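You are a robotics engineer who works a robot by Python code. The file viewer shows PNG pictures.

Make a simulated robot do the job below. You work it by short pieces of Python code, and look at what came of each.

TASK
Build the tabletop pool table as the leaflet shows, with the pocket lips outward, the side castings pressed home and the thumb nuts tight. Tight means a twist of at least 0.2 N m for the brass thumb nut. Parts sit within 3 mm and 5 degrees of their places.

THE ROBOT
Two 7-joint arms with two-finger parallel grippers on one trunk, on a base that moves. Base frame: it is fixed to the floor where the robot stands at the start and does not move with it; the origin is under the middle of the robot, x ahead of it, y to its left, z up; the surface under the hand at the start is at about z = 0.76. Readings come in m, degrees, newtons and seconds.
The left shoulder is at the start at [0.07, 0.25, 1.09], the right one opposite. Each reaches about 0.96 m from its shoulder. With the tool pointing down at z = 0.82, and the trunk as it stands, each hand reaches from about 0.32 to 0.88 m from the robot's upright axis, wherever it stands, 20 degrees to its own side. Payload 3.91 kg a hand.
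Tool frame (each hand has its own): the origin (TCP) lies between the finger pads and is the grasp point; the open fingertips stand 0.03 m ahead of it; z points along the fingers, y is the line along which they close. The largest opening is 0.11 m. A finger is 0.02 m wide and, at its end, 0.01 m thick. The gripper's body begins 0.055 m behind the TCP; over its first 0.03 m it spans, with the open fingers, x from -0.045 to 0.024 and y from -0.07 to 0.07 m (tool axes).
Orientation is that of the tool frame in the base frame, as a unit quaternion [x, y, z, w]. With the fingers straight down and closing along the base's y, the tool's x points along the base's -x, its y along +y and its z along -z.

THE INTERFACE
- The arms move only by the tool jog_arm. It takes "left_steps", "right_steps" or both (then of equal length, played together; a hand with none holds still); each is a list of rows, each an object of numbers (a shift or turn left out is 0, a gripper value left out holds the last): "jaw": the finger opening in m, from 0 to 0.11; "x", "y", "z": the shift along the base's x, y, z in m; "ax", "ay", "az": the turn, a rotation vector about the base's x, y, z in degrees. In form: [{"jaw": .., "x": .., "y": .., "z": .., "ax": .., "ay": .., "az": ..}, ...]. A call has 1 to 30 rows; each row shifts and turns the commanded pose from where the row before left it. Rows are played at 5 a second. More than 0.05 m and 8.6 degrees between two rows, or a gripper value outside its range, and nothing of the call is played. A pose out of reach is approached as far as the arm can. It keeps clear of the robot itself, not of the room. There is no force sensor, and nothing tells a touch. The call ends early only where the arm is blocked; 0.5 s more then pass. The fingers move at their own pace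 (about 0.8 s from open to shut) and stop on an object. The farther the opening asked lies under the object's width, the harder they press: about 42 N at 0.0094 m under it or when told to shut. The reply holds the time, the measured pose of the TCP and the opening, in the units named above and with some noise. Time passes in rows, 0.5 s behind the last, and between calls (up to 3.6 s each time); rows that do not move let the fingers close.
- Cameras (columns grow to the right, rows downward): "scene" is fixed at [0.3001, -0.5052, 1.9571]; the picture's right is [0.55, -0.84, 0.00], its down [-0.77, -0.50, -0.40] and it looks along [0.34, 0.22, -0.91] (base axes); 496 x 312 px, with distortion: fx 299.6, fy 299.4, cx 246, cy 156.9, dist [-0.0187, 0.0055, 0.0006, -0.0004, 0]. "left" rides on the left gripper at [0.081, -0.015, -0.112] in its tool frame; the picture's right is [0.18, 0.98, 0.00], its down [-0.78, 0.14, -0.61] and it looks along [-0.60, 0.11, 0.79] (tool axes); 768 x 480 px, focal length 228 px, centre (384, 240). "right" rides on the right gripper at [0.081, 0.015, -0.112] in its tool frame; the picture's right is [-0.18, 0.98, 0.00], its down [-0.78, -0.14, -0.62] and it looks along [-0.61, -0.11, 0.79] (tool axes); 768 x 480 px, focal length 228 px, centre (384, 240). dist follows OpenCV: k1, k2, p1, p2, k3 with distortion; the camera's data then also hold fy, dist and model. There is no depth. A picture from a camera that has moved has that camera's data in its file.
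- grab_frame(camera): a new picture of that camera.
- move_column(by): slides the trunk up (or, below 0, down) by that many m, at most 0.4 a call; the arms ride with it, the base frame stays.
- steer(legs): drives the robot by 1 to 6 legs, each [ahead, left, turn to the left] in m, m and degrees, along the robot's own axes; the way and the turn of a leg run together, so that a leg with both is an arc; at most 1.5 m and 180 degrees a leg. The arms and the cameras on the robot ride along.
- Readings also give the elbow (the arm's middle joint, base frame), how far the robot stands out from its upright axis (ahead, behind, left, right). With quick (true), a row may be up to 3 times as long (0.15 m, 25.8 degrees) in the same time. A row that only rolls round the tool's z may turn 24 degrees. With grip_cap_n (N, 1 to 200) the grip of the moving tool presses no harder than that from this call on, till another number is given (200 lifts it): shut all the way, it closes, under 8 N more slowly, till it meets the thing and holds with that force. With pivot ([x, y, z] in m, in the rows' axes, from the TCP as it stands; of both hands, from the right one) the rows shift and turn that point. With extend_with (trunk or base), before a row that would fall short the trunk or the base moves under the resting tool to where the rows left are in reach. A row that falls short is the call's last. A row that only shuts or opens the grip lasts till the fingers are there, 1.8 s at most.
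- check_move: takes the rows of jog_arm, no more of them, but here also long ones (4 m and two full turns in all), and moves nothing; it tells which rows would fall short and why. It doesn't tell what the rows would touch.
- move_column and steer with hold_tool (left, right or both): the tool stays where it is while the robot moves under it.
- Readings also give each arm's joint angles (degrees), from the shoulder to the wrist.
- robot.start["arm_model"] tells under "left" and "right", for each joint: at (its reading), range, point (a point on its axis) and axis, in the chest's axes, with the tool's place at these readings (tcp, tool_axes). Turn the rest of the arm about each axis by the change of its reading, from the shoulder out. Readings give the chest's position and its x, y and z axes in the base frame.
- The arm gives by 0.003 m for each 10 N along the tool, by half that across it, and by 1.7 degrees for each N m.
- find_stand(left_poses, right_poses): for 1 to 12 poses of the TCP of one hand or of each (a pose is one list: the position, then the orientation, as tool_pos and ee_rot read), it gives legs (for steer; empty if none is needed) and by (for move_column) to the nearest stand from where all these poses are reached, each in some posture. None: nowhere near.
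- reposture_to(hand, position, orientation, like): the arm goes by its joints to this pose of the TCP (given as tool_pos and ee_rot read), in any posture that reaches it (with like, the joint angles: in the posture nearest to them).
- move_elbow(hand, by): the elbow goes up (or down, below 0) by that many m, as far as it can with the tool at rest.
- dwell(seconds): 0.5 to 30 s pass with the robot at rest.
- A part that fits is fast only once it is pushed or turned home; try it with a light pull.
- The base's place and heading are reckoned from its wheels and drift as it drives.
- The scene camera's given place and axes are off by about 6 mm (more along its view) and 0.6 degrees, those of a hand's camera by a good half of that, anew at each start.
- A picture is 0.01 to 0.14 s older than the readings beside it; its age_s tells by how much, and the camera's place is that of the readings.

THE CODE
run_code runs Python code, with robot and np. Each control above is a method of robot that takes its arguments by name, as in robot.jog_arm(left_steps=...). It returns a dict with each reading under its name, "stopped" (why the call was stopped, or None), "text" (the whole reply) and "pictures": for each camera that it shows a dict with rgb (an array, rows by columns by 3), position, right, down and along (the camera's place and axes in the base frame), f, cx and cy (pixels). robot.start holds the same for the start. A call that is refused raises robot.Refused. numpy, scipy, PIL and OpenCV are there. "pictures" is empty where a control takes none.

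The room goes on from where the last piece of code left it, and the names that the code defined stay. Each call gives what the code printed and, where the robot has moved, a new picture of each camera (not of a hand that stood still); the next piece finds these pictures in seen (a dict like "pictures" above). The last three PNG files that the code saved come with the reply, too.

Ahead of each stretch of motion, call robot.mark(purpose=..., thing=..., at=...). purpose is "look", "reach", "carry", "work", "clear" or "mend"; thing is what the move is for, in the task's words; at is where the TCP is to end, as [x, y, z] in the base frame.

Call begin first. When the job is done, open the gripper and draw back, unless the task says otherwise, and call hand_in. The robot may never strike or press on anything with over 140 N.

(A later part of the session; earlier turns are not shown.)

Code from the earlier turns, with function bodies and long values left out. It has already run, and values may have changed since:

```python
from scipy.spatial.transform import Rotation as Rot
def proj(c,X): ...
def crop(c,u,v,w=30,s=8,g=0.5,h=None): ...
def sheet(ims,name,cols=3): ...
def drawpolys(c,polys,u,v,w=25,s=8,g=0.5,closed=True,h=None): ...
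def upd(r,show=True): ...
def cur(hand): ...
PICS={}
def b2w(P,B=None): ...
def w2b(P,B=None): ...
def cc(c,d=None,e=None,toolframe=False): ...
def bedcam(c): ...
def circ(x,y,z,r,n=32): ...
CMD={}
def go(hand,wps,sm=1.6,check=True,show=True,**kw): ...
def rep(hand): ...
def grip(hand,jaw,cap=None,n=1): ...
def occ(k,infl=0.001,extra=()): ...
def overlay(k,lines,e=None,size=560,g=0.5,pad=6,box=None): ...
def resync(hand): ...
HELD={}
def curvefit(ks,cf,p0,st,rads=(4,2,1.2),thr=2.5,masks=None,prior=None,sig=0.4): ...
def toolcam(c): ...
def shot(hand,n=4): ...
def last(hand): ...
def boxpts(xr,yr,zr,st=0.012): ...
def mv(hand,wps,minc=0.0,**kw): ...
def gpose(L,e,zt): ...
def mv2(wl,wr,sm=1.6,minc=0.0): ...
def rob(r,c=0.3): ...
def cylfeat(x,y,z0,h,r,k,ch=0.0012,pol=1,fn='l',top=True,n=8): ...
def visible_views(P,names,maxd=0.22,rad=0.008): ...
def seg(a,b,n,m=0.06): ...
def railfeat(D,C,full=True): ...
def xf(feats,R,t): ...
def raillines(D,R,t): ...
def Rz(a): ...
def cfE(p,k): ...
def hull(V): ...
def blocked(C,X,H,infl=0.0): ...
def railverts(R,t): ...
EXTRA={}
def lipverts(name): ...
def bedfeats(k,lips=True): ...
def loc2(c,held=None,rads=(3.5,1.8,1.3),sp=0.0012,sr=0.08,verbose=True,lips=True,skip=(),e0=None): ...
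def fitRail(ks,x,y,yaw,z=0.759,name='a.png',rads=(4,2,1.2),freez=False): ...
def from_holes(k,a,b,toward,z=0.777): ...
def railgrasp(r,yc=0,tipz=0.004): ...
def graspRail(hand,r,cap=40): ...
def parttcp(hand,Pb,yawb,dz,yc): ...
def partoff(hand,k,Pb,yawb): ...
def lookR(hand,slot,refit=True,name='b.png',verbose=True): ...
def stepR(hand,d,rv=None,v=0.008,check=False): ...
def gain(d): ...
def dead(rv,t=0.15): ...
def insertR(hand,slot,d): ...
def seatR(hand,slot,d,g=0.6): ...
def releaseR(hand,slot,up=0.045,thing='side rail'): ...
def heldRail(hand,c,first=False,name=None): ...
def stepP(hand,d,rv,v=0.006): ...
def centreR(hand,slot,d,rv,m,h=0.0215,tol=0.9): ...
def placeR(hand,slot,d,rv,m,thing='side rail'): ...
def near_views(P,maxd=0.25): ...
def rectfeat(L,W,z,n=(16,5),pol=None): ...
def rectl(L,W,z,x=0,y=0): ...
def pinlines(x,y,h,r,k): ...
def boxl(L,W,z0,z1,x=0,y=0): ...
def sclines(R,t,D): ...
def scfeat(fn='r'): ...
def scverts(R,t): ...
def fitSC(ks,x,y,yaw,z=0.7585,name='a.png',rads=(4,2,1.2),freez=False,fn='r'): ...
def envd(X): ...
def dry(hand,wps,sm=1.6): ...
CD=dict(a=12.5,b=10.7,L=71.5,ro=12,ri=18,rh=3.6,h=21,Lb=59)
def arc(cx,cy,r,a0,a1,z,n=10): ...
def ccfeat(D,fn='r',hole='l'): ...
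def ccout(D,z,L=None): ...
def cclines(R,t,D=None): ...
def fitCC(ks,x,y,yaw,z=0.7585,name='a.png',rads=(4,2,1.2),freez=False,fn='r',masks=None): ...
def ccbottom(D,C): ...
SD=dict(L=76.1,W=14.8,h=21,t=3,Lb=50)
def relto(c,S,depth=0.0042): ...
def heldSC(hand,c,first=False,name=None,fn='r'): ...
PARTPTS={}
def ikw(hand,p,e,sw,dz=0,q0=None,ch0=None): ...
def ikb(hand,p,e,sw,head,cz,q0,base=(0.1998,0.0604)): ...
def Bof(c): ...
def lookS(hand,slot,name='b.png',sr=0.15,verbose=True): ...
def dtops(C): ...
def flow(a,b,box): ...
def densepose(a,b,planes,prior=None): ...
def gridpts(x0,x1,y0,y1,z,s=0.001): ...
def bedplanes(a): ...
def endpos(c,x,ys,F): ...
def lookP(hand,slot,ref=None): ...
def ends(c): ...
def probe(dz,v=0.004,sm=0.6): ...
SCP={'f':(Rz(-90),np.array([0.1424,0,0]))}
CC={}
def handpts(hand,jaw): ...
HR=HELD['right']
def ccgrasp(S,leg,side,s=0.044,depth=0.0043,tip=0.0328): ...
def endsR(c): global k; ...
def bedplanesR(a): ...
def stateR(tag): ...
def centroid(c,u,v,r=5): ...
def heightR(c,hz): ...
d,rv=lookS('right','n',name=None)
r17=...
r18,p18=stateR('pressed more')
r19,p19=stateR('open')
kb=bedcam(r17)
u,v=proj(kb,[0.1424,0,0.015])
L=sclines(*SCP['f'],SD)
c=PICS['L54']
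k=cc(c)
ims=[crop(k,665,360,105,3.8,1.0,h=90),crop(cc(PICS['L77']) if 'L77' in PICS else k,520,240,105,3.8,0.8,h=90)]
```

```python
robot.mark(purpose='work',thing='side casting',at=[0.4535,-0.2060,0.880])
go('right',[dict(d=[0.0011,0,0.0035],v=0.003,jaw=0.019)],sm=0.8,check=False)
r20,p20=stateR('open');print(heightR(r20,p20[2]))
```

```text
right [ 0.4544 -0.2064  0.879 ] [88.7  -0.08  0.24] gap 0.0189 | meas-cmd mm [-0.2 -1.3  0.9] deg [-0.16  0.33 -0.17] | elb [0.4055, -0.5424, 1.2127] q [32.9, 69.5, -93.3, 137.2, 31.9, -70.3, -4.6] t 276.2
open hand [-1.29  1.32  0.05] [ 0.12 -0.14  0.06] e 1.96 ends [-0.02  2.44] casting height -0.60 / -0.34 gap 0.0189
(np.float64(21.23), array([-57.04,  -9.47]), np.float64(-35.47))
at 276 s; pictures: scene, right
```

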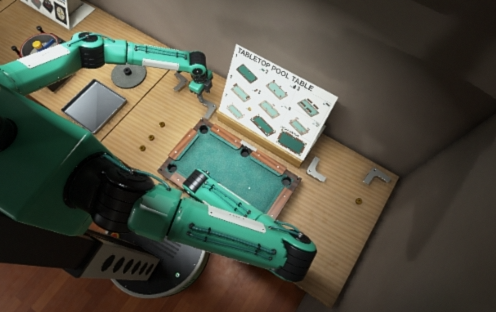

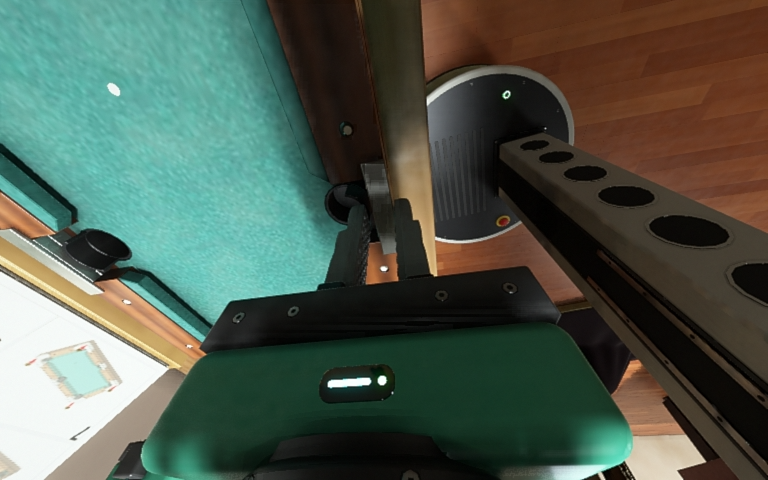

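```python
grip('right',0.0,cap=1.5);r21,p21=stateR('light grip');print(heightR(r21,p21[2]))
```

```text
right [ 0.4534 -0.2063  0.8784] [88.79 -0.08  0.08] gap 0.0147 | meas-cmd mm [-1.2 -1.2  0.3] deg [-0.16  0.16 -0.08] | elb [0.4038, -0.543, 1.21] q [32.7, 69.4, -93.3, 137.2, 31.5, -70.4, -4.4] t 277.5
light grip hand [-1.07  0.09 -0.95] [-0.05 -0.21  0.09] e 1.30 ends [-0.63  2.17] casting height -2.23 / -0.75 gap 0.0147
(np.float64(20.77), array([-56.85, -10.79]), np.float64(-35.75))
at 278 s; pictures: scene, right
```

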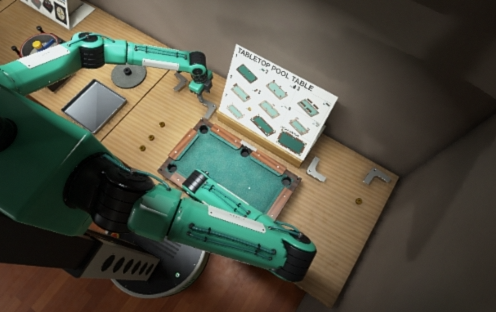

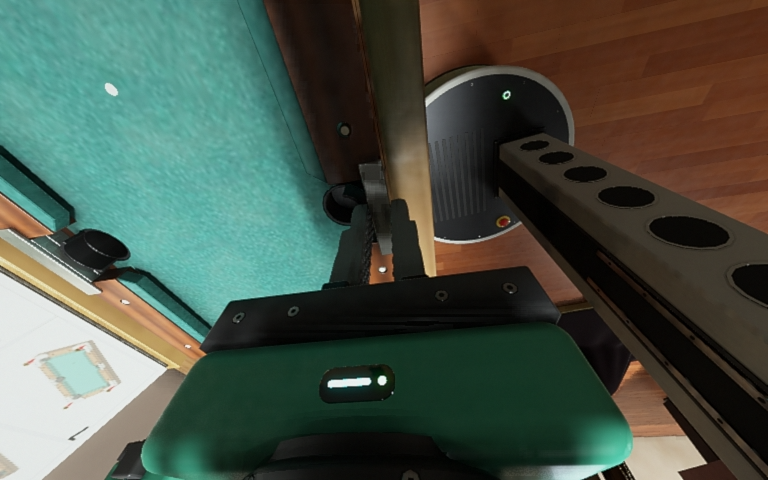

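```python
for dz in(0.0015,0.0012,0.0012):
    go('right',[dict(d=[0,0,dz],v=0.001)],sm=0.4,check=False,show=False);r22,p22=stateR('pull');h=heightR(r22,p22[2]);print(h)
    if p22[2]>0.6 or h[0]>21.9: break
```

```text
pull hand [-1.83  0.34  1.72] [0.25 0.02 0.09] e 1.65 ends [0.36 2.64] casting height 1.41 / 0.46 gap 0.0147
(np.float64(22.16), array([-57.48, -10.3 ]), np.float64(-35.27))
at 279 s; pictures: scene
```

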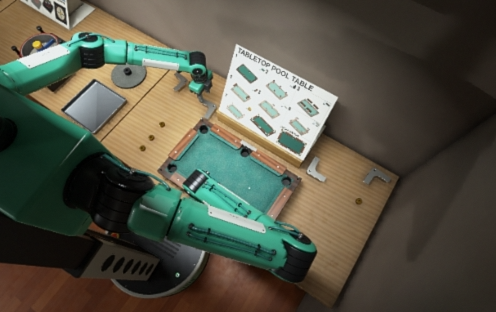

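```python
robot.mark(purpose='mend',thing='side casting',at=[0.4535,-0.2060,0.893])
go('right',[dict(jaw=0.018,n=1),dict(d=[-0.0003,0.0004,-0.002],v=0.003)],sm=0.4,check=False)
grip('right',0.0,cap=200);r23,p23=stateR('gripped');h=heightR(r23,p23[2]);print(h)
k=loc2(r23,[scverts(HR['R'],HR['t']+[0,0,0.001])],sr=0.15);p,R=k['tp'];t=R.inv().apply(b2w([-0.1424,0,(h[0]-21.3)/1e3])-p);print(t*1e3)
HR['t']=np.array([t[0],-0.0005,t[2]]);HR['anchor']=(HR['R'],HR['t'].copy())
assert t[2]<0.0518
resync('right');go('right',[dict(d=[0,0,0.016],v=0.008)],sm=1.0,check=False)
d,rv=lookS('right','n');print(endsR(last('right'))-endsR(r23))
```

```text
right [ 0.4546 -0.206   0.8779] [88.7  -0.16 -0.  ] gap 0.0186 | meas-cmd mm [ 0.3 -1.3  0.3] deg [-0.24  0.08 -0.17] | elb [0.408, -0.5465, 1.2088] q [32.7, 69.3, -93.1, 137.1, 31.6, -70.5, -4.5] t 281.3
right [ 0.455  -0.2048  0.8779] [88.79 -0.08  0.08] gap 0.014 | meas-cmd mm [ 0.7 -0.1  0.3] deg [-0.16  0.16 -0.08] | elb [0.4098, -0.5447, 1.2113] q [32.7, 69.4, -93.1, 137.1, 31.7, -70.3, -4.6] t 281.9
gripped hand [-0.68  1.29 -0.55] [-0.  -0.1  0.1] e 1.49 ends [0.65 2.13] casting height 0.67 / 0.15 gap 0.014
(np.float64(21.79), array([-56.34,  -9.5 ]), np.float64(-35.79))
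loc 177 [ 0.1  -0.17  0.12] [-0.62 -1.7   0.74] sd [0.09 0.16 0.28] mad 0.23 
[ 0.58121541  0.77266817 50.11931303]
right [ 0.455  -0.2045  0.8943] [88.7  -0.16 -0.  ] gap 0.0142 | meas-cmd mm [0.  0.3 0.4] deg [-0.08 -0.08 -0.09] | elb [0.404, -0.5482, 1.2183] q [33.5, 70.4, -92.3, 139.5, 33.0, -72.0, -4.5] t 282.9
casting in hand [ 0.28 -0.62 50.08] change [-0.3  -0.12 -0.04 -0.    0.03 -0.23] (0.12, 18)
loc 192 [ 0.36 -0.    0.02] [-0.18 -1.59  0.59] sd [0.1  0.16 0.35] mad 0.30 
casting-slot [ 1.74  0.54 16.74] rot [ 0.25 -0.01 -0.09] tcp-cmd [0.  0.3 0.4]
[-0.02388067 -2.36869095]
at 283 s; pictures: scene, right, b.png
```

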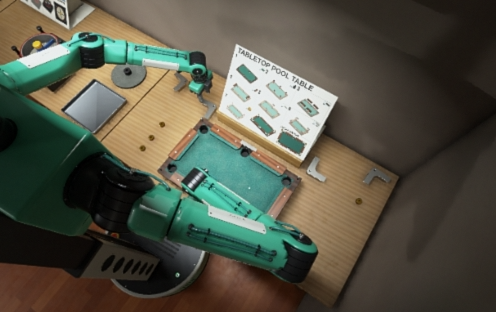

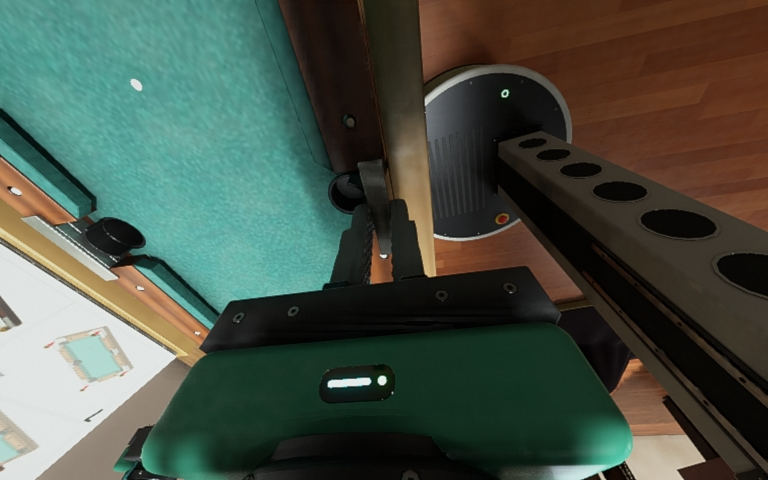

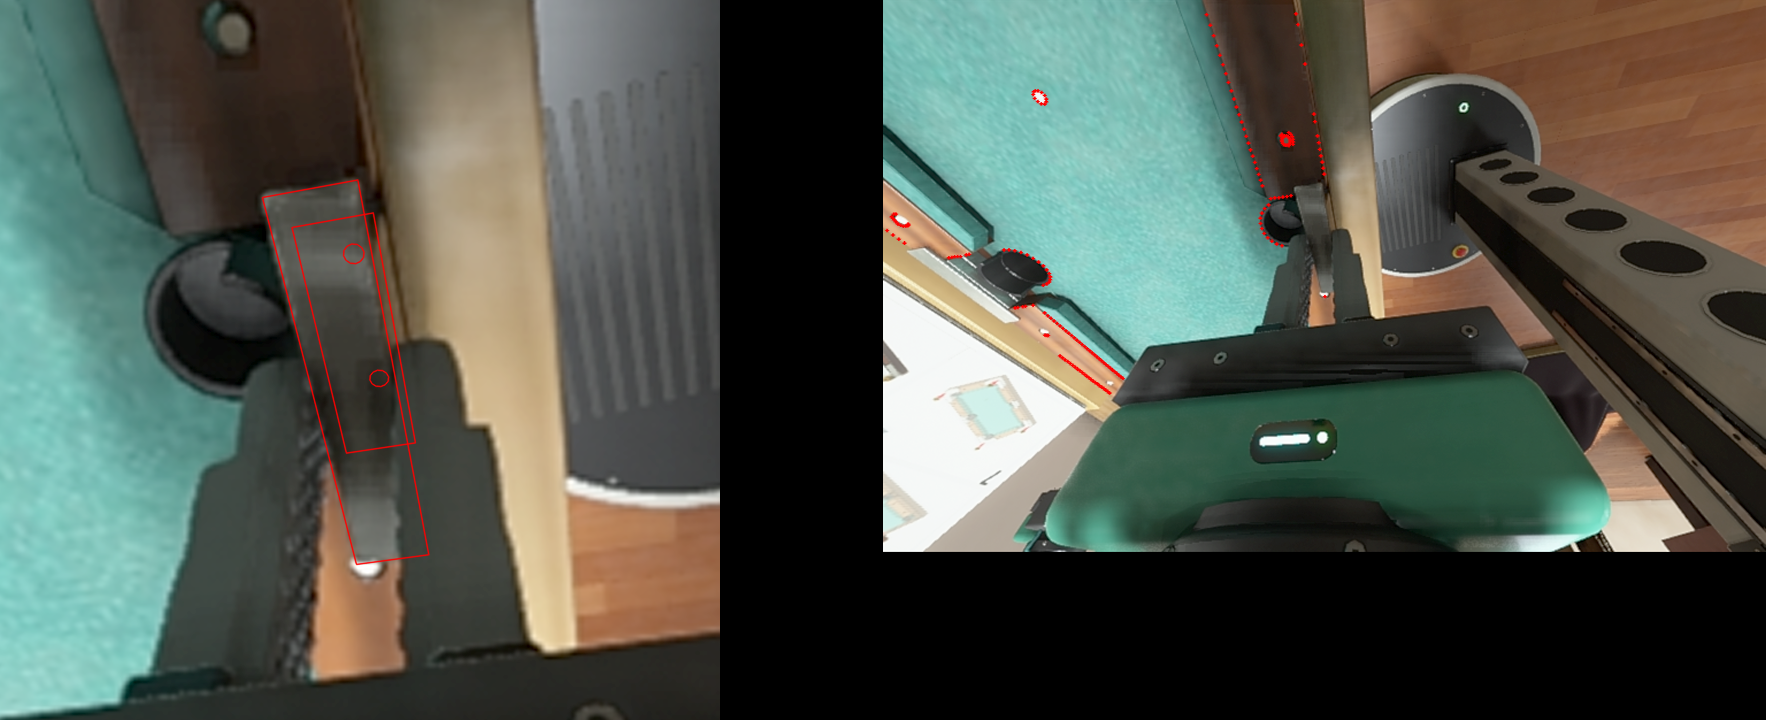

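```python
robot.mark(purpose='work',thing='side casting',at=[0.4535,-0.2060,0.878])
go('right',[dict(d=[-0.0008,-0.0002,-0.006],v=0.004)],sm=0.8,check=False)
d,rv=lookS('right','n',name=None)
if -0.0003<d[0]<0.0012 and abs(d[1])<0.0008:
    go('right',[dict(d=[0,0,0.0035-d[2]],v=0.004)],sm=0.8,check=False);r24,p24=stateR('in');h=heightR(r24,p24[2]);print(h)
    if h[0]<26.5:
        go('right',[dict(d=[0,0,-(h[0]-21.3)/1e3-0.006],v=0.003)],sm=1.0,check=False);r25,p25=stateR('pressed');print(heightR(r25,p25[2]))
```

```text
right [ 0.4537 -0.2059  0.8885] [88.7  -0.16 -0.  ] gap 0.0142 | meas-cmd mm [-0.5 -0.9  0.6] deg [-0.08 -0.08 -0.09] | elb [0.404, -0.5488, 1.2159] q [33.0, 70.1, -92.6, 138.7, 32.2, -71.4, -4.5] t 283.7
casting in hand [ 0.19 -0.71 50.21] change [-0.39 -0.21  0.09 -0.    0.12 -0.18] (0.17, 23)
loc 200 [ 0.33 -0.05  0.02] [ 0.24 -0.72  0.28] sd [0.09 0.15 0.29] mad 0.33 
casting-slot [ 0.89 -0.01 10.63] rot [ 0.22 -0.05 -0.1 ] tcp-cmd [-0.5 -0.9  0.6]
right [ 0.4537 -0.205   0.8827] [88.79 -0.16 -0.16] gap 0.0142 | meas-cmd mm [-0.5  0.   1.9] deg [-0.09 -0.24 -0.  ] | elb [0.405, -0.5413, 1.2105] q [32.5, 69.5, -92.8, 137.8, 31.4, -71.1, -4.3] t 284.7
in hand [ 1.81  2.73 -0.33] [ 0.13  1.27 -0.21] e 16.65 ends [0.36 2.13] casting height 0.34 / 3.30 gap 0.0142
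(np.float64(25.79), array([-53.  ,  -8.96]), np.float64(-35.79))
right [ 0.4544 -0.2065  0.8764] [88.87 -0.24 -0.08] gap 0.0142 | meas-cmd mm [ 0.2 -1.5  6.1] deg [-0.17 -0.16  0.08] | elb [0.4044, -0.5431, 1.2106] q [32.1, 69.2, -92.8, 136.9, 31.3, -70.6, -4.5] t 286.0
pressed hand [-0.66  0.09 -2.08] [-0.12 -0.35  0.07] e 1.51 ends [-0.12  1.26] casting height -0.68 / -0.34 gap 0.0142
(np.float64(21.04), array([-56.53, -10.66]), np.float64(-36.66))
at 286 s; pictures: scene, right
```

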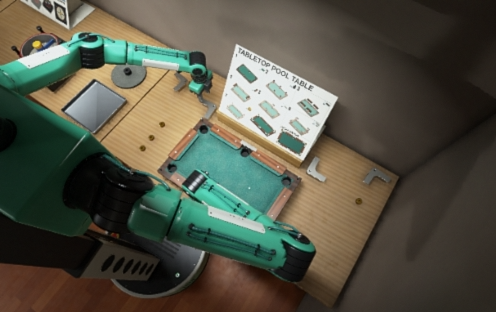

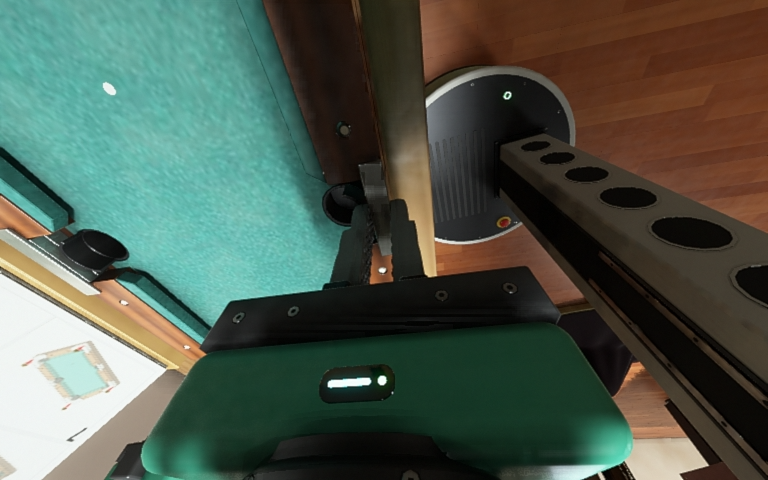

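```python
go('right',[dict(d=[0,0,0.0045],v=0.005)],sm=0.6,check=False,show=False)
grip('right',0.0195)
go('right',[dict(d=[0,0,0.009],v=0.005)],sm=0.6,check=False)
c=lookP('right','n');hz=w2b(cc(c)['tp'][0])[2]*1e3;print(heightR(c,hz-51.1))
assert hz>54.8
grip('right',0.0005)
go('right',[dict(d=[0,0,-(hz-53.8)/1e3-0.013],v=0.004)],sm=0.8,check=False);t1=lookP('right','n')
go('right',[dict(d=[0,0,-0.006],v=0.003)],sm=0.6,check=False);t2=lookP('right','n')
for n,b in {'cloth':(120,20,280,200),'leaflet':(10,330,140,440),'base':(440,70,570,240),'liner':(318,175,352,215)}.items(): print(n,flow(t1,t2,b))
```

```text
right [ 0.4551 -0.2046  0.8751] [88.79 -0.08 -0.24] gap 0.0191 | meas-cmd mm [0.9 0.4 0.3] deg [-0.01 -0.32 -0.  ] | elb [0.4061, -0.5427, 1.2106] q [32.0, 69.2, -92.8, 136.9, 31.0, -70.2, -4.4] t 287.3
right [ 0.4538 -0.2051  0.8841] [88.7   0.09 -0.4 ] gap 0.0191 | meas-cmd mm [-0.4 -0.1  0.3] deg [ 0.15 -0.49 -0.09] | elb [0.4016, -0.5441, 1.2128] q [32.3, 69.9, -92.4, 138.3, 31.5, -70.9, -4.4] t 288.3
TCP in bed [-142.5     0.91   57.3 ] tcp-cmd [-0.4 -0.1  0.3]
(np.float64(22.92), array([-55.54,  -9.98]), np.float64(-30.34))
right [ 0.4543 -0.2051  0.8843] [88.7   0.08 -0.24] gap 0.0 | meas-cmd mm [ 0.1 -0.1  0.5] deg [ 0.16 -0.33 -0.09] | elb [0.4016, -0.5441, 1.2128] q [32.4, 70.0, -92.4, 138.2, 31.7, -70.8, -4.5] t 288.9
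right [ 0.4538 -0.2034  0.8815] [88.7   0.01 -0.49] gap 0.0 | meas-cmd mm [-0.4  1.6 14.2] deg [ 0.07 -0.57 -0.09] | elb [0.4033, -0.5472, 1.2134] q [31.9, 69.6, -92.3, 137.6, 30.9, -70.5, -4.4] t 290.3
TCP in bed [-142.43    2.03   53.72] tcp-cmd [-0.4  1.6 14.2]
right [ 0.4538 -0.2033  0.8814] [88.7   0.01 -0.49] gap 0.0 | meas-cmd mm [-0.4  1.7 20.1] deg [ 0.07 -0.57 -0.09] | elb [0.4033, -0.5472, 1.2134] q [31.9, 69.6, -92.2, 137.4, 31.1, -70.4, -4.6] t 291.1
TCP in bed [-142.56    2.15   53.38] tcp-cmd [-0.4  1.7 20.1]
cloth ([-0.11999999731779099, 0.029999999329447746], 0.996)
leaflet ([-0.2800000011920929, 0.4399999976158142], 0.941)
base ([-0.11999999731779099, 0.3100000023841858], 0.995)
liner ([0.009999999776482582, 0.10000000149011612], 0.999)
at 291 s; pictures: scene, right
```

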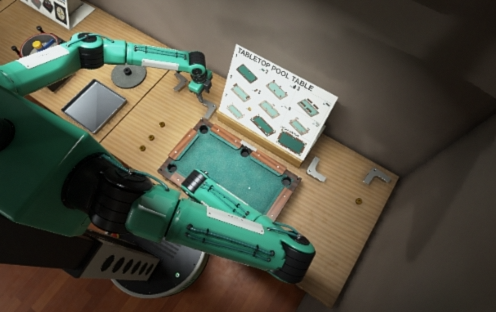

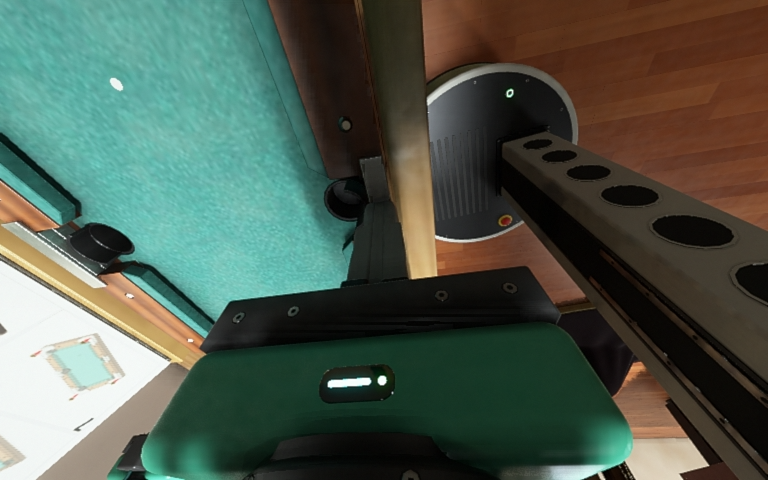

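```python
robot.mark(purpose='reach',thing='side casting',at=[0.7384,-0.2132,0.89])
go('right',[dict(d=[0,0,0.0205],v=0.008)],sm=0.5,check=False,show=False)
SCP['n']=(Rz(90),np.array([-0.1424,0,0]));EXTRA['scn']=dict(verts=[scverts(*SCP['n'])])
pf=b2w([0.1424,0,0.062])
mv('right',[dict(d=[0.01,0,0.022],v=0.02),dict(p=pf+[-0.03,0,0.018],e=[88.8,0,0]),dict(p=pf,v=0.018)])
c=lookP('right','f');print(w2b(cc(c)['tp'][0]))
```

```text
clear: {'tip-rail': (16.1, 0)} of 12
right [ 0.7384 -0.2109  0.8899] [88.7   0.16  0.16] gap 0.0 | meas-cmd mm [-0.   2.3 -0.1] deg [ 0.16  0.16 -0.1 ] | elb [0.5138, -0.4843, 1.2016] q [53.3, 55.2, -82.1, 102.2, 64.3, -72.6, -34.6] t 295.0
TCP in bed [142.11   1.96  61.99] tcp-cmd [-0.   2.3 -0.1]
[0.14210982 0.00195832 0.06199052]
at 295 s; pictures: scene, right
```

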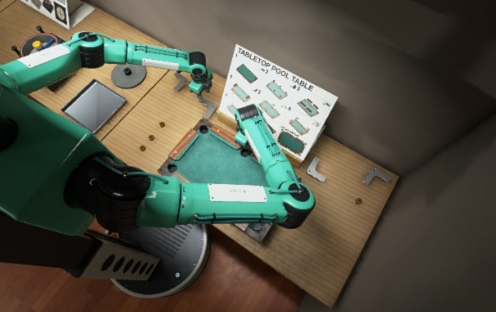

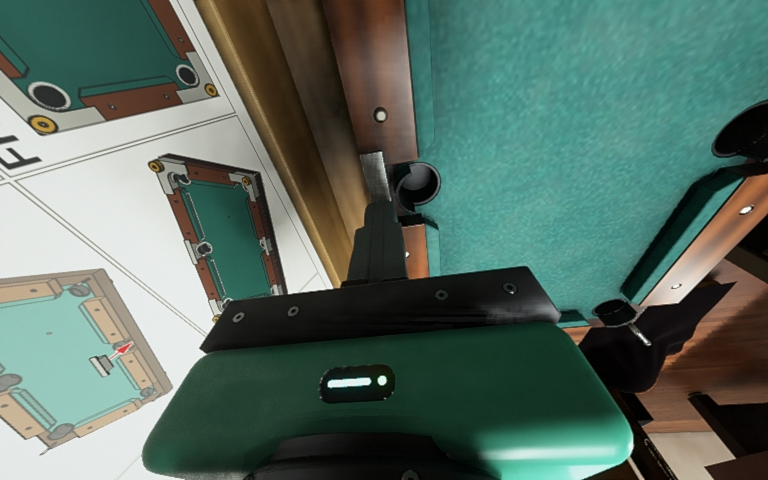

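```python
robot.mark(purpose='work',thing='side casting',at=[0.7384,-0.2132,0.8817])
resync('right');go('right',[dict(d=[0,-0.0012,-0.007],v=0.006),dict(d=[0,0,-0.019],v=0.004)],sm=0.8,check=False)
t3=lookP('right','f')
pC,yC=ccgrasp(CC['C']*[1,1,0,1]+[0,0,0.7576,0],0,'t');print(pC,yC)
```

```text
right [ 0.7381 -0.2127  0.8813] [89.03  0.16  0.  ] gap 0.0 | meas-cmd mm [-0.3 -0.6 17.4] deg [-0.   -0.16  0.33] | elb [0.5125, -0.4818, 1.195] q [52.4, 54.5, -82.1, 100.2, 64.1, -71.5, -35.9] t 296.7
TCP in bed [141.97   0.03  52.66] tcp-cmd [-0.3 -0.6 17.4]
[ 0.80565533 -0.51822269  0.8071    ] 90.26983224560661
at 297 s; pictures: scene, right
```

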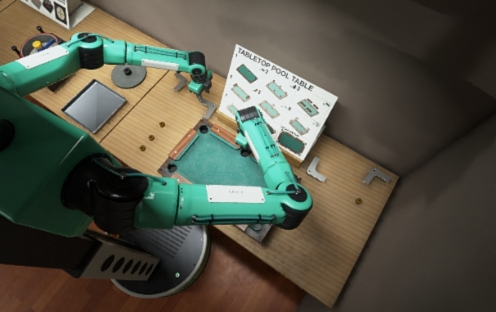

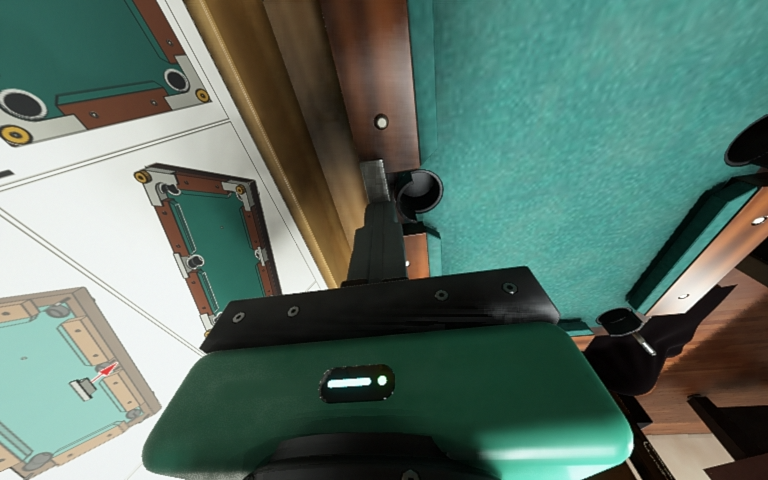

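```python
for sw in(80,100,125): print(ikb('right',[0.498,-0.445,0.89],[179,0,0],sw,4.8,1.345,[60,100,-110,120,60,-60,-140],(0.2011,0.0613)))
robot.mark(purpose='reach',thing='corner casting',at=list(pC))
go('right',[dict(d=[0,0,0.018],v=0.009)],sm=0.3,check=False,show=False)
mv('right',[dict(d=[-0.005,-0.01,0.03],v=0.025),dict(p=[0.745,-0.50,0.922],jaw=0.044,e=[yC,0,0]),dict(p=[0.80,-0.52,0.885],v=0.03),dict(p=pC+[0,0,0.03],v=0.025)])
cr=shot('right',6);CC['C']=fitCC([cc(cr)],*CC['C'][[0,1,3]],z=0.7576,freez=True,rads=(6,3,1.5))
```

```text
([102.3, 105.7, -147.0, 119.5, 60.9, -53.9, -149.2], 4.6, 0.4, [0.233, -0.58, 1.308], 116)
([101.4, 104.6, -147.0, 119.4, 60.6, -53.1, -148.0], 2.1, 0.2, [0.239, -0.581, 1.311], 117)
([82.0, 99.3, -132.6, 119.2, 60.9, -47.0, -143.2], 0.0, 0.0, [0.274, -0.585, 1.339], 125)
clear: {'tip-rail': (17.4, 0)} of 16
right [ 0.8056 -0.5202  0.8357] [89.76 -0.    0.32] gap 0.0439 | meas-cmd mm [-0.1 -2.  -1.4] deg [-0.    0.32 -0.51] | elb [0.4842, -0.5111, 1.214] q [50.3, 61.5, -78.7, 60.1, 85.7, -60.1, -87.2] t 301.9
corner casting [ 806.1  -476.71  -89.65  761.28] (0.23, 70)
at 302 s; pictures: scene, right, a.png
```

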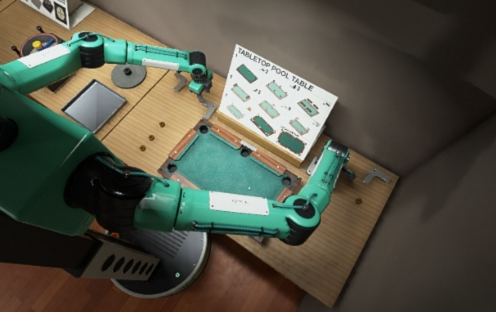

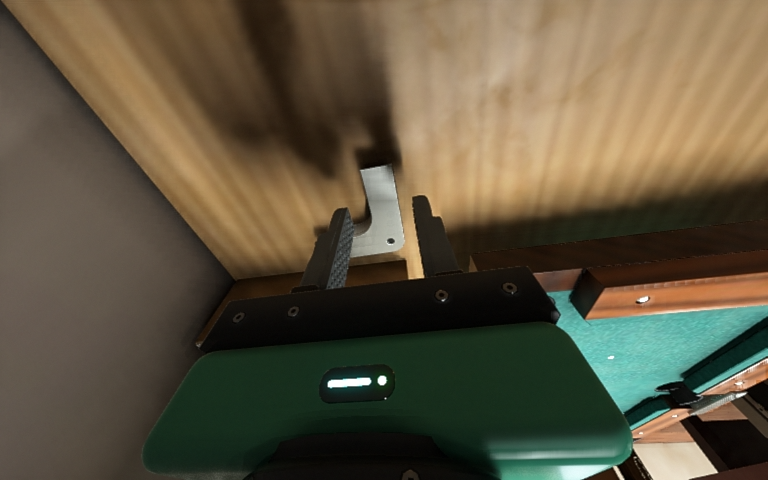

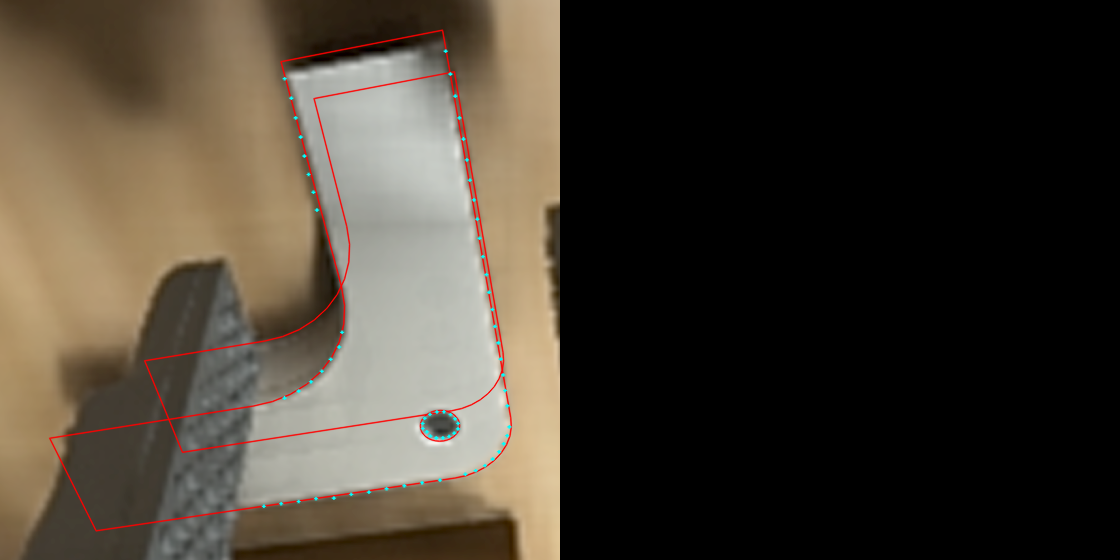

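```python
def ccfeat2(D,mode='rl',dl=0.35):
    F=[]
    if 'r' in mode: F+=ccfeat(D,'r',None)
    if 'l' in mode:
        E=dict(D,a=D['a']-dl,b=D['b']-dl,L=D['L']-dl,ro=D['ro']-dl,ri=D['ri']+dl);G=ccfeat(E,'l',None);h=D['h']/1e3
        ins=[[0,1,0],[0,-1,0],[-1,0,0],[1,0,0],[-1,0,0],[0,-1,0]]
        for i,(X,_,fn) in enumerate(G):
            if i<6: s=np.array(ins[i],float)
            elif i==6: s=np.array([E['ro']-E['a'],E['ro']-E['a'],D['h']])/1e3-X;s/=np.linalg.norm(s,axis=1)[:,None]
            else: s=X-np.array([E['b']+E['ri'],E['b']+E['ri'],D['h']])/1e3;s/=np.linalg.norm(s,axis=1)[:,None]
            F.append((X,s,'l'))
    X=circ(0,0,D['h']/1e3,0.0033,20);F.append((X,(X-[0,0,D['h']/1e3])/0.0033,'l'))
    return F
def fitCC(ks,x,y,yaw,z=0.7576,name='a.png',rads=(4,2,1.2),sz=None,mode='rl',masks=None):
    def cf(p,k): return xf(ccfeat2(CD,mode),Rz(p[2]),np.array([p[0],p[1],p[3]])/1e3)
    p,e,E=curvefit(ks,cf,[x*1e3,y*1e3,yaw,z*1e3],0.1,rads=rads,thr=2.5,masks=masks,prior=lambda p:[(p[3]-z*1e3)/(sz or 100)])
    print('corner casting',mode,p.round(2),e)
    if name: sheet([overlay(k,cclines(Rz(p[2]),np.array([p[0],p[1],p[3]])/1e3)[:2],ee,size=560,g=0.7) for k,ee in zip(ks,E)],name,2)
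    return np.array([p[0]/1e3,p[1]/1e3,p[3]/1e3,p[2]])
cl=shot('left',6)
for m in('l','rl'):
    CC['C']=fitCC([cc(cr)],0.8062,-0.4745,-89.7,mode=m,name='a.png');CC['A']=fitCC([cc(cl)],0.8468,0.0485,93.3,mode=m,name='b.png')
    fitCC([cc(PICS['R51'])],0.8064,-0.4742,-89.7,mode=m,name=None)
```

```text
corner casting l [ 806.47 -474.02  -89.73  757.93] (0.16, 88)
corner casting l [846.51  47.94  93.44 757.17] (0.21, 92)
corner casting l [ 806.12 -476.84  -89.82  760.22] (0.28, 92)
corner casting rl [ 806.44 -474.39  -89.77  758.47] (0.22, 143)
corner casting rl [846.53  47.91  93.42 757.15] (0.22, 165)
corner casting rl [ 806.46 -474.66  -89.83  758.14] (0.33, 183)
at 302 s; pictures: a.png, b.png
```

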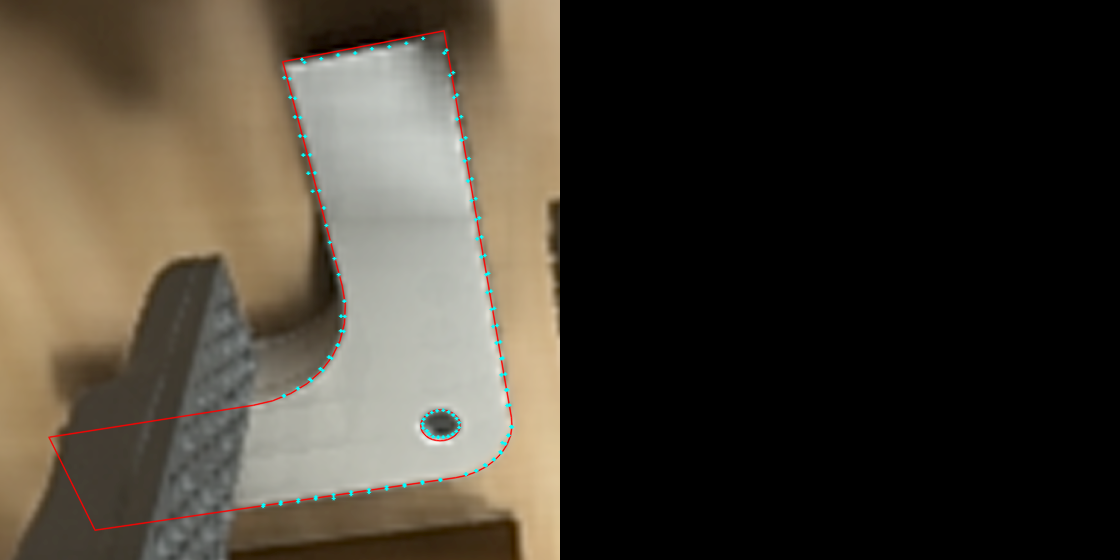

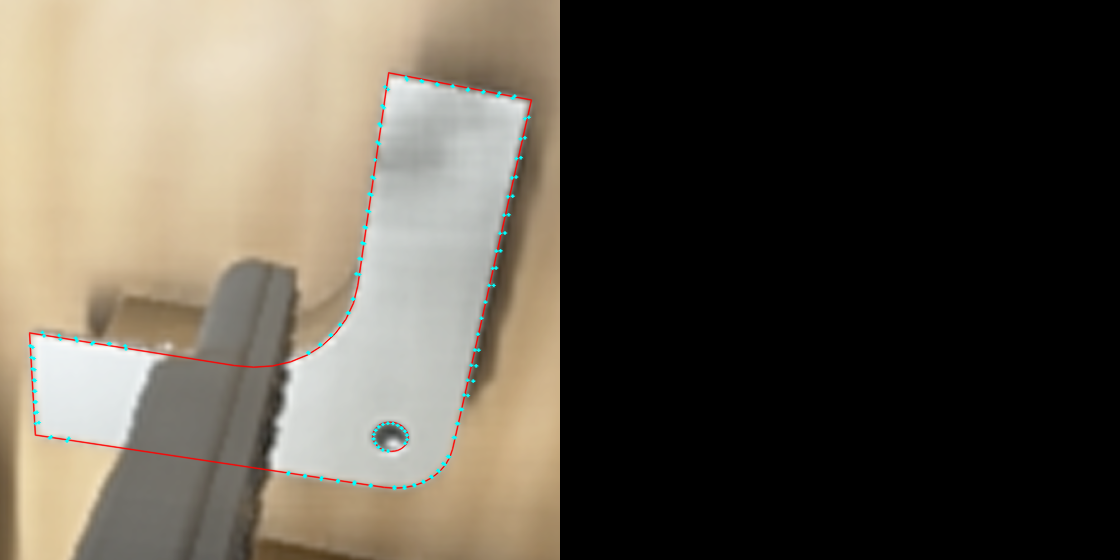

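```python
def relCC(c,S,leg=0,side='t',s=0.043,depth=0.0055):
    P,y=ccgrasp(S,leg,side,s,depth);return P-cc(c)['tp'][0],y
dl,yl=relCC(cl,CC['A']);dr,yr=relCC(cr,CC['C']);print(dl*1e3,yl,dr*1e3,yr)
robot.mark(purpose='reach',thing='corner castings',at=list(cur('right')[0]+dr))
mv2([dict(d=list(dl*[0.9,0.9,1]),e=[yl,0,0],v=0.013)],[dict(d=list(dr*[0.9,0.9,1]),e=[yr,0,0],v=0.009)],sm=1.4)
cl=shot('left',8);cr=shot('right',8)
CC['A']=fitCC([cc(cl)],*CC['A'][[0,1,3]],z=CC['A'][2],name='a.png');CC['C']=fitCC([cc(cr)],*CC['C'][[0,1,3]],z=CC['C'][2],name='b.png')
print(relCC(cl,CC['A'])[0]*1e3,relCC(cr,CC['C'])[0]*1e3)
```

```text
[ -2.24174452  -3.80979252 -47.15492264] -86.57908246328333 [  0.01589629   2.80550363 -28.92921062] 90.23387271989475
clear: {'tip-bench': (14.4, 6)} of 7
clear: {'tip-bench': (15.8, 5)} of 6
left [0.8462 0.0892 0.8056] [-86.76   0.17   0.16] gap 0.0436 | meas-cmd mm [ 1.  -2.1  0.2] deg [-0.16 -0.17 -0.18] | elb [0.6035, 0.3276, 1.1515] q [61.8, 0.7, -97.4, 47.5, 72.8, -65.5, -39.1] t 303.3
right [ 0.8051 -0.5177  0.8076] [90.32  0.16 -0.49] gap 0.0439 | meas-cmd mm [-0.5 -0.   0.8] deg [ 0.16 -0.49  0.09] | elb [0.4837, -0.5005, 1.2] q [48.2, 58.8, -78.3, 56.2, 85.9, -57.3, -89.2] t 303.3
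corner casting rl [847.05  46.89  93.45 757.05] (0.34, 140)
corner casting rl [ 806.02 -473.78  -89.7   759.17] (0.25, 129)
[-0.74195465  0.66782267 -0.24849894] [ 0.14887321  0.91418783 -0.12973821]
at 303 s; pictures: scene, right, left, a.png, b.png
```

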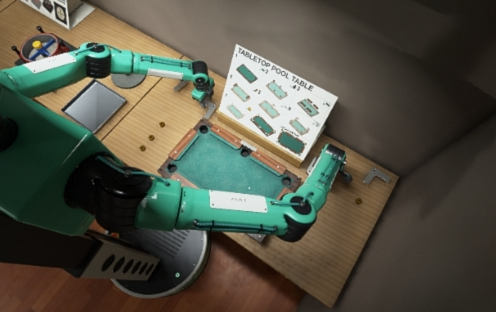

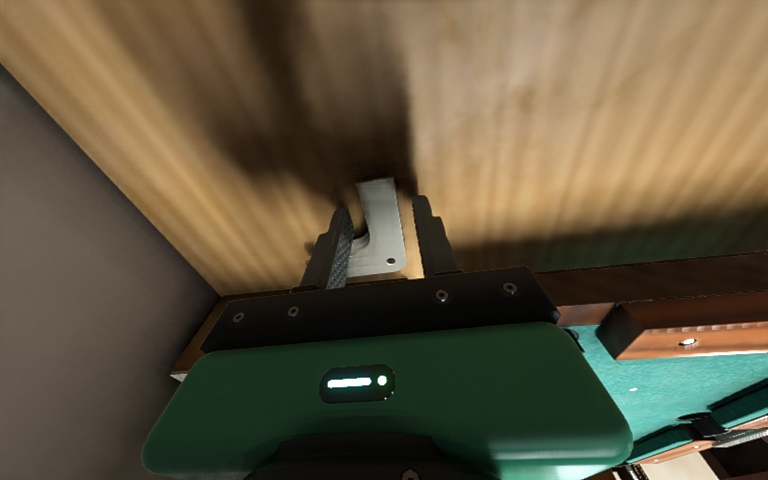

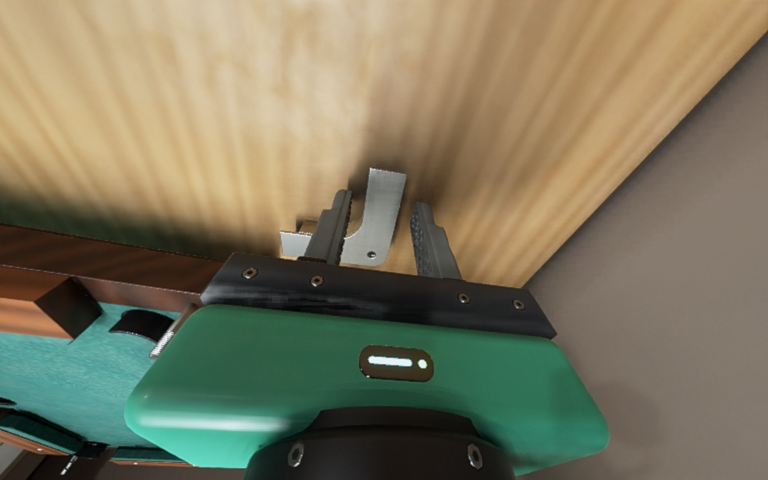

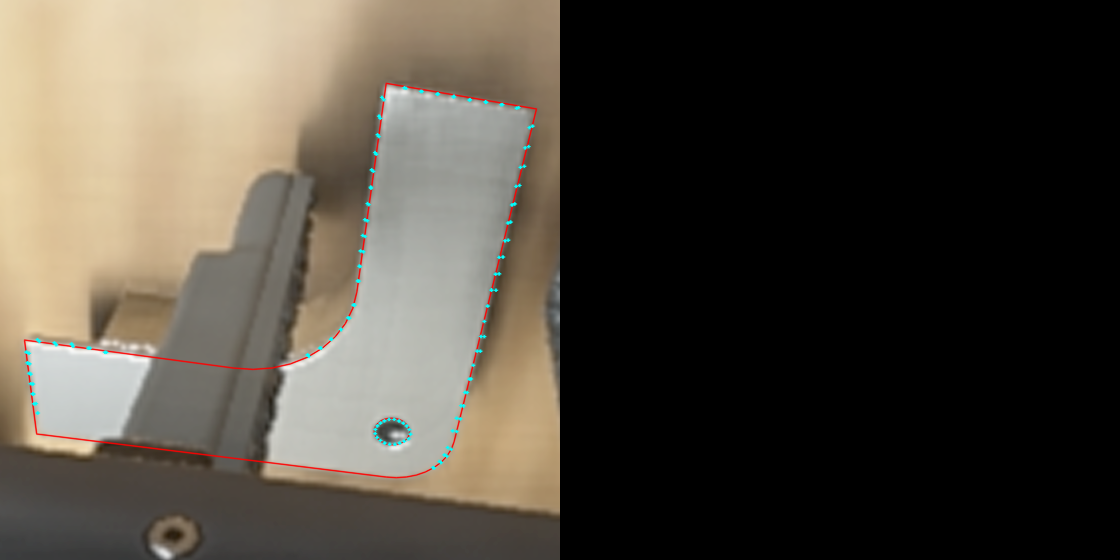

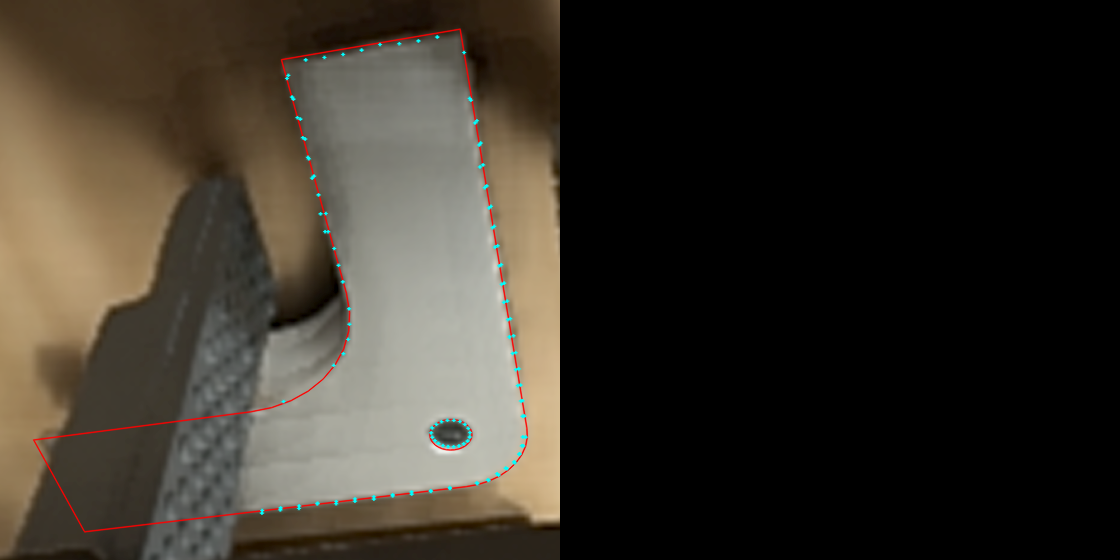

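```python
def ccverts(R,t,D=None):
    a,b,L=0.013,0.011,0.0715
    return [R.apply(np.array([[x,y,z] for x in xr for y in yr for z in(0,0.021)]))+t for xr,yr in(((-a,L),(-a,b)),((-a,b),(-a,L)),((-a,0.018),(-a,0.018)))]
ccp=np.concatenate([boxpts((-.013,.057),(-.013,.011),(0,.018),.006),boxpts((-.013,.011),(-.013,.057),(0,.018),.006),boxpts((.057,.0715),(-.013,.011),(.018,.021),.006),boxpts((-.013,.011),(.057,.0715),(.018,.021),.006)])
def heldCC(hand,c,first=False,name=None,mode='rl',sig=(0.15,0.3,0.3,0.5),update=False):
    k=toolcam(c);H=HELD[hand];R0_,t0=(H['R'],H['t']) if first else H['anchor'];piv=np.array([0,0,0.03])
    def un(p): Q=Rot.from_rotvec(np.radians(p[3:6]));return Q*R0_,Q.apply(t0-piv)+piv+p[:3]/1e3
    def cf(p,k):
        R,t=un(p);return xf(ccfeat2(CD,mode),R,t)
    p,e,E=curvefit([k],cf,np.zeros(6),[.1,.1,.1,.05,.05,.05],rads=(2.5,1.5,1.2),thr=2.5,prior=lambda p:[p[3]/sig[0],p[4]/sig[1],p[5]/sig[2],p[2]/sig[3]],masks=[occ(k,0.0005)])
    R,t=un(p);print('hole in hand',(t*1e3).round(2),'change',p.round(2),e)
    if first or update: H['R'],H['t']=R,t
    if first: H['anchor']=(R,t.copy())
    if name: sheet([overlay(k,cclines(R,t)[:2],E[0],size=640,g=0.7)],name,1)
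    return R,t
def takeCC(hand,c0,S,name):
    c=shot(hand,8);p,R=cc(c0)['tp'];Rh=R.inv()*Rz(S[3]);t=R.inv().apply(S[:3]-p)
    # fingers square and centre the leg
    legs=[Rh.apply(v) for v in([1,0,0],[0,1,0])];i=int(np.argmax([abs(v[0]) for v in legs]));v=legs[i]
    mid=Rh.apply([0.043,-0.001,0.021] if i==0 else [-0.001,0.043,0.021])+t
    Q=Rot.from_rotvec([0,0,-np.arctan(v[1]/v[0])]);Rh=Q*Rh;t=Q.apply(t-mid)+mid;t[1]+=-mid[1]-0.0005*(hand=='right')
    HELD[hand]=dict(R=Rh,t=t);heldCC(hand,c,True,name);PARTPTS[hand]=ccp;HELD[hand]['pic']=c;return c
r=upd(robot.jog_arm(left_steps=[{'jaw':0.0}],right_steps=[{'jaw':0.0}],grip_cap_n=200),False)
for h in('left','right'): CMD[h][6]=0.0;rep(h)
takeCC('left',cl,CC['A'],'a.png');takeCC('right',cr,CC['C'],'b.png')
CSLOT={'nr':(-0.137,-0.237,0),'fr':(0.137,-0.237,90),'fl':(0.137,0.237,180),'nl':(-0.137,0.237,-90)}
print(parttcp('left',CSLOT['fl'][:2],180,0.04,0),parttcp('right',CSLOT['nr'][:2],0,0.04,179))
```

```text
left [0.8464 0.0895 0.8054] [-86.76   0.16  -0.  ] gap 0.0231 | meas-cmd mm [ 1.2 -1.8 -0. ] deg [-0.16 -0.   -0.18] | elb [0.6047, 0.3277, 1.1537] q [61.8, 0.6, -97.3, 47.4, 72.8, -65.6, -39.3] t 304.4
right [ 0.8064 -0.5176  0.808 ] [90.65  0.08 -0.24] gap 0.0228 | meas-cmd mm [0.8 0.1 1.2] deg [ 0.08 -0.24  0.41] | elb [0.488, -0.5011, 1.1994] q [48.3, 58.8, -78.2, 56.0, 85.9, -57.6, -89.8] t 304.4
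hole in hand [-42.59  -1.28  48.74] change [-0.56  0.12 -0.17 -0.19  0.33  0.55] (0.19, 110)
hole in hand [-44.06  -0.89  49.66] change [-0.31  0.11  1.03 -0.21  0.09 -0.33] (0.24, 71)
(array([0.6951517 , 0.02565499, 0.91639598]), array([-0.69,  0.5 , -0.03])) (array([ 0.49815134, -0.44682198,  0.91747853]), array([178.43,   0.26,  -0.69]))
at 304 s; pictures: scene, right, left, a.png, b.png
```

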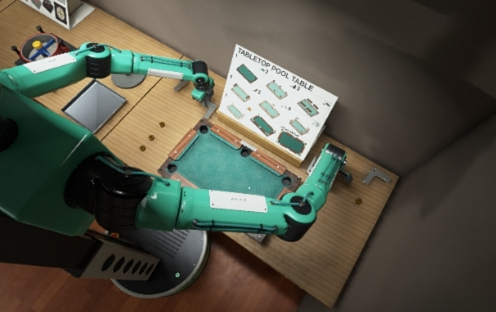

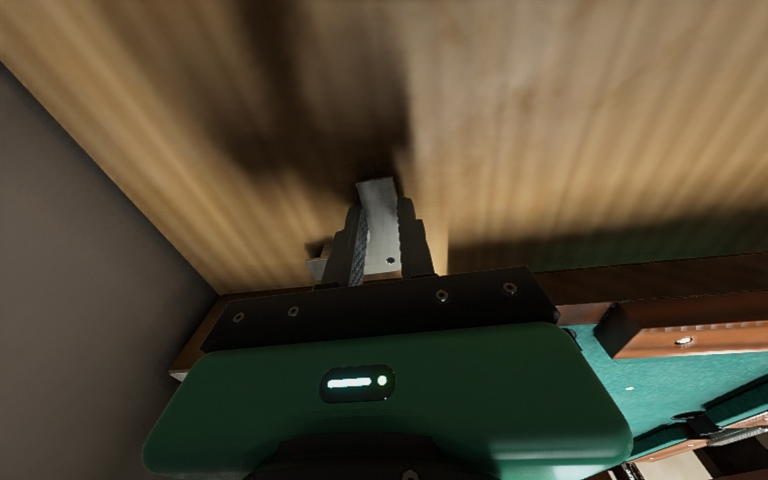

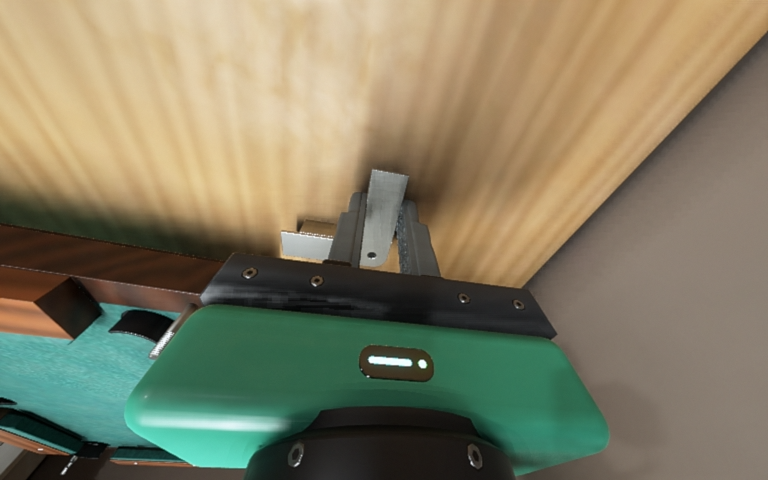

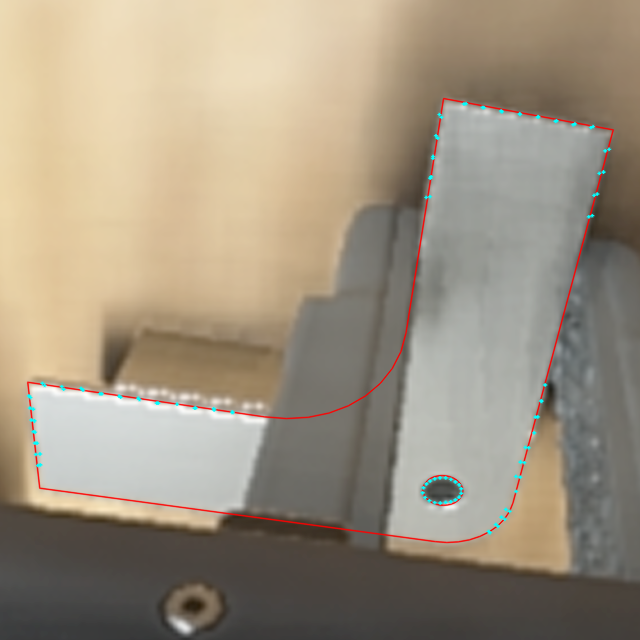

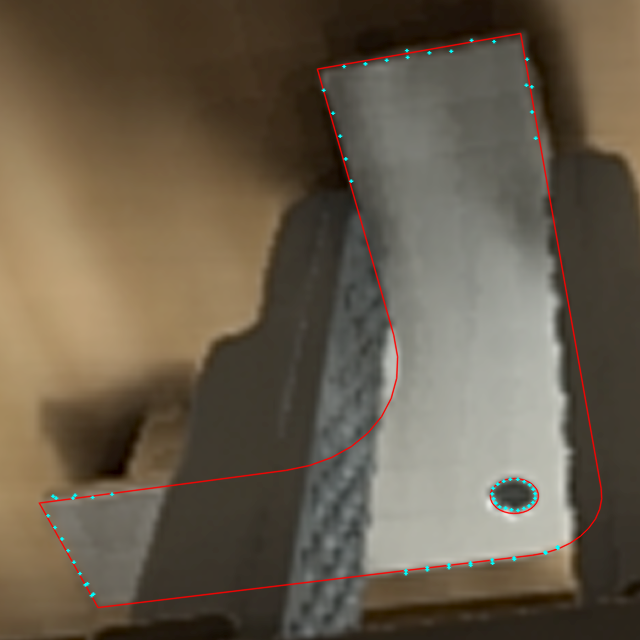

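```python
pl,el=parttcp('left',CSLOT['fl'][:2],180,0.041,0);pr,er=parttcp('right',CSLOT['nr'][:2],0,0.041,179)
el[1:]*=0.5;er[1:]*=0.5
wl=[dict(d=[0,0.004,0.05],v=0.02),dict(p=[0.80,0.095,0.93],e=[-70,0,0],v=0.03),dict(p=pl+[0.005,0.008,0.010],e=el,v=0.03),dict(p=pl,v=0.008)]
wr=[dict(d=[0,-0.004,0.05],v=0.02),dict(p=[0.76,-0.52,0.93],e=[100,0,0],v=0.03),dict(p=pr+[0.012,-0.003,0.010],e=er,v=0.03),dict(p=pr,v=0.008)]
dry('left',wl);dry('right',wr);
```

```text
clear: {'tip-bench': (14.4, 0), 'part-bench': (-1.3, 0), 'part-stud': (6.8, 18)} of 19
18 every row is in reach
clear: {'tip-bench': (16.9, 0), 'part-bench': (-0.1, 0), 'part-leaflet': (18.8, 6), 'part-stud': (6.9, 20), 'elbow-door': (21.6, 19)} of 21
20 every row is in reach
at 304 s; pictures: scene
```

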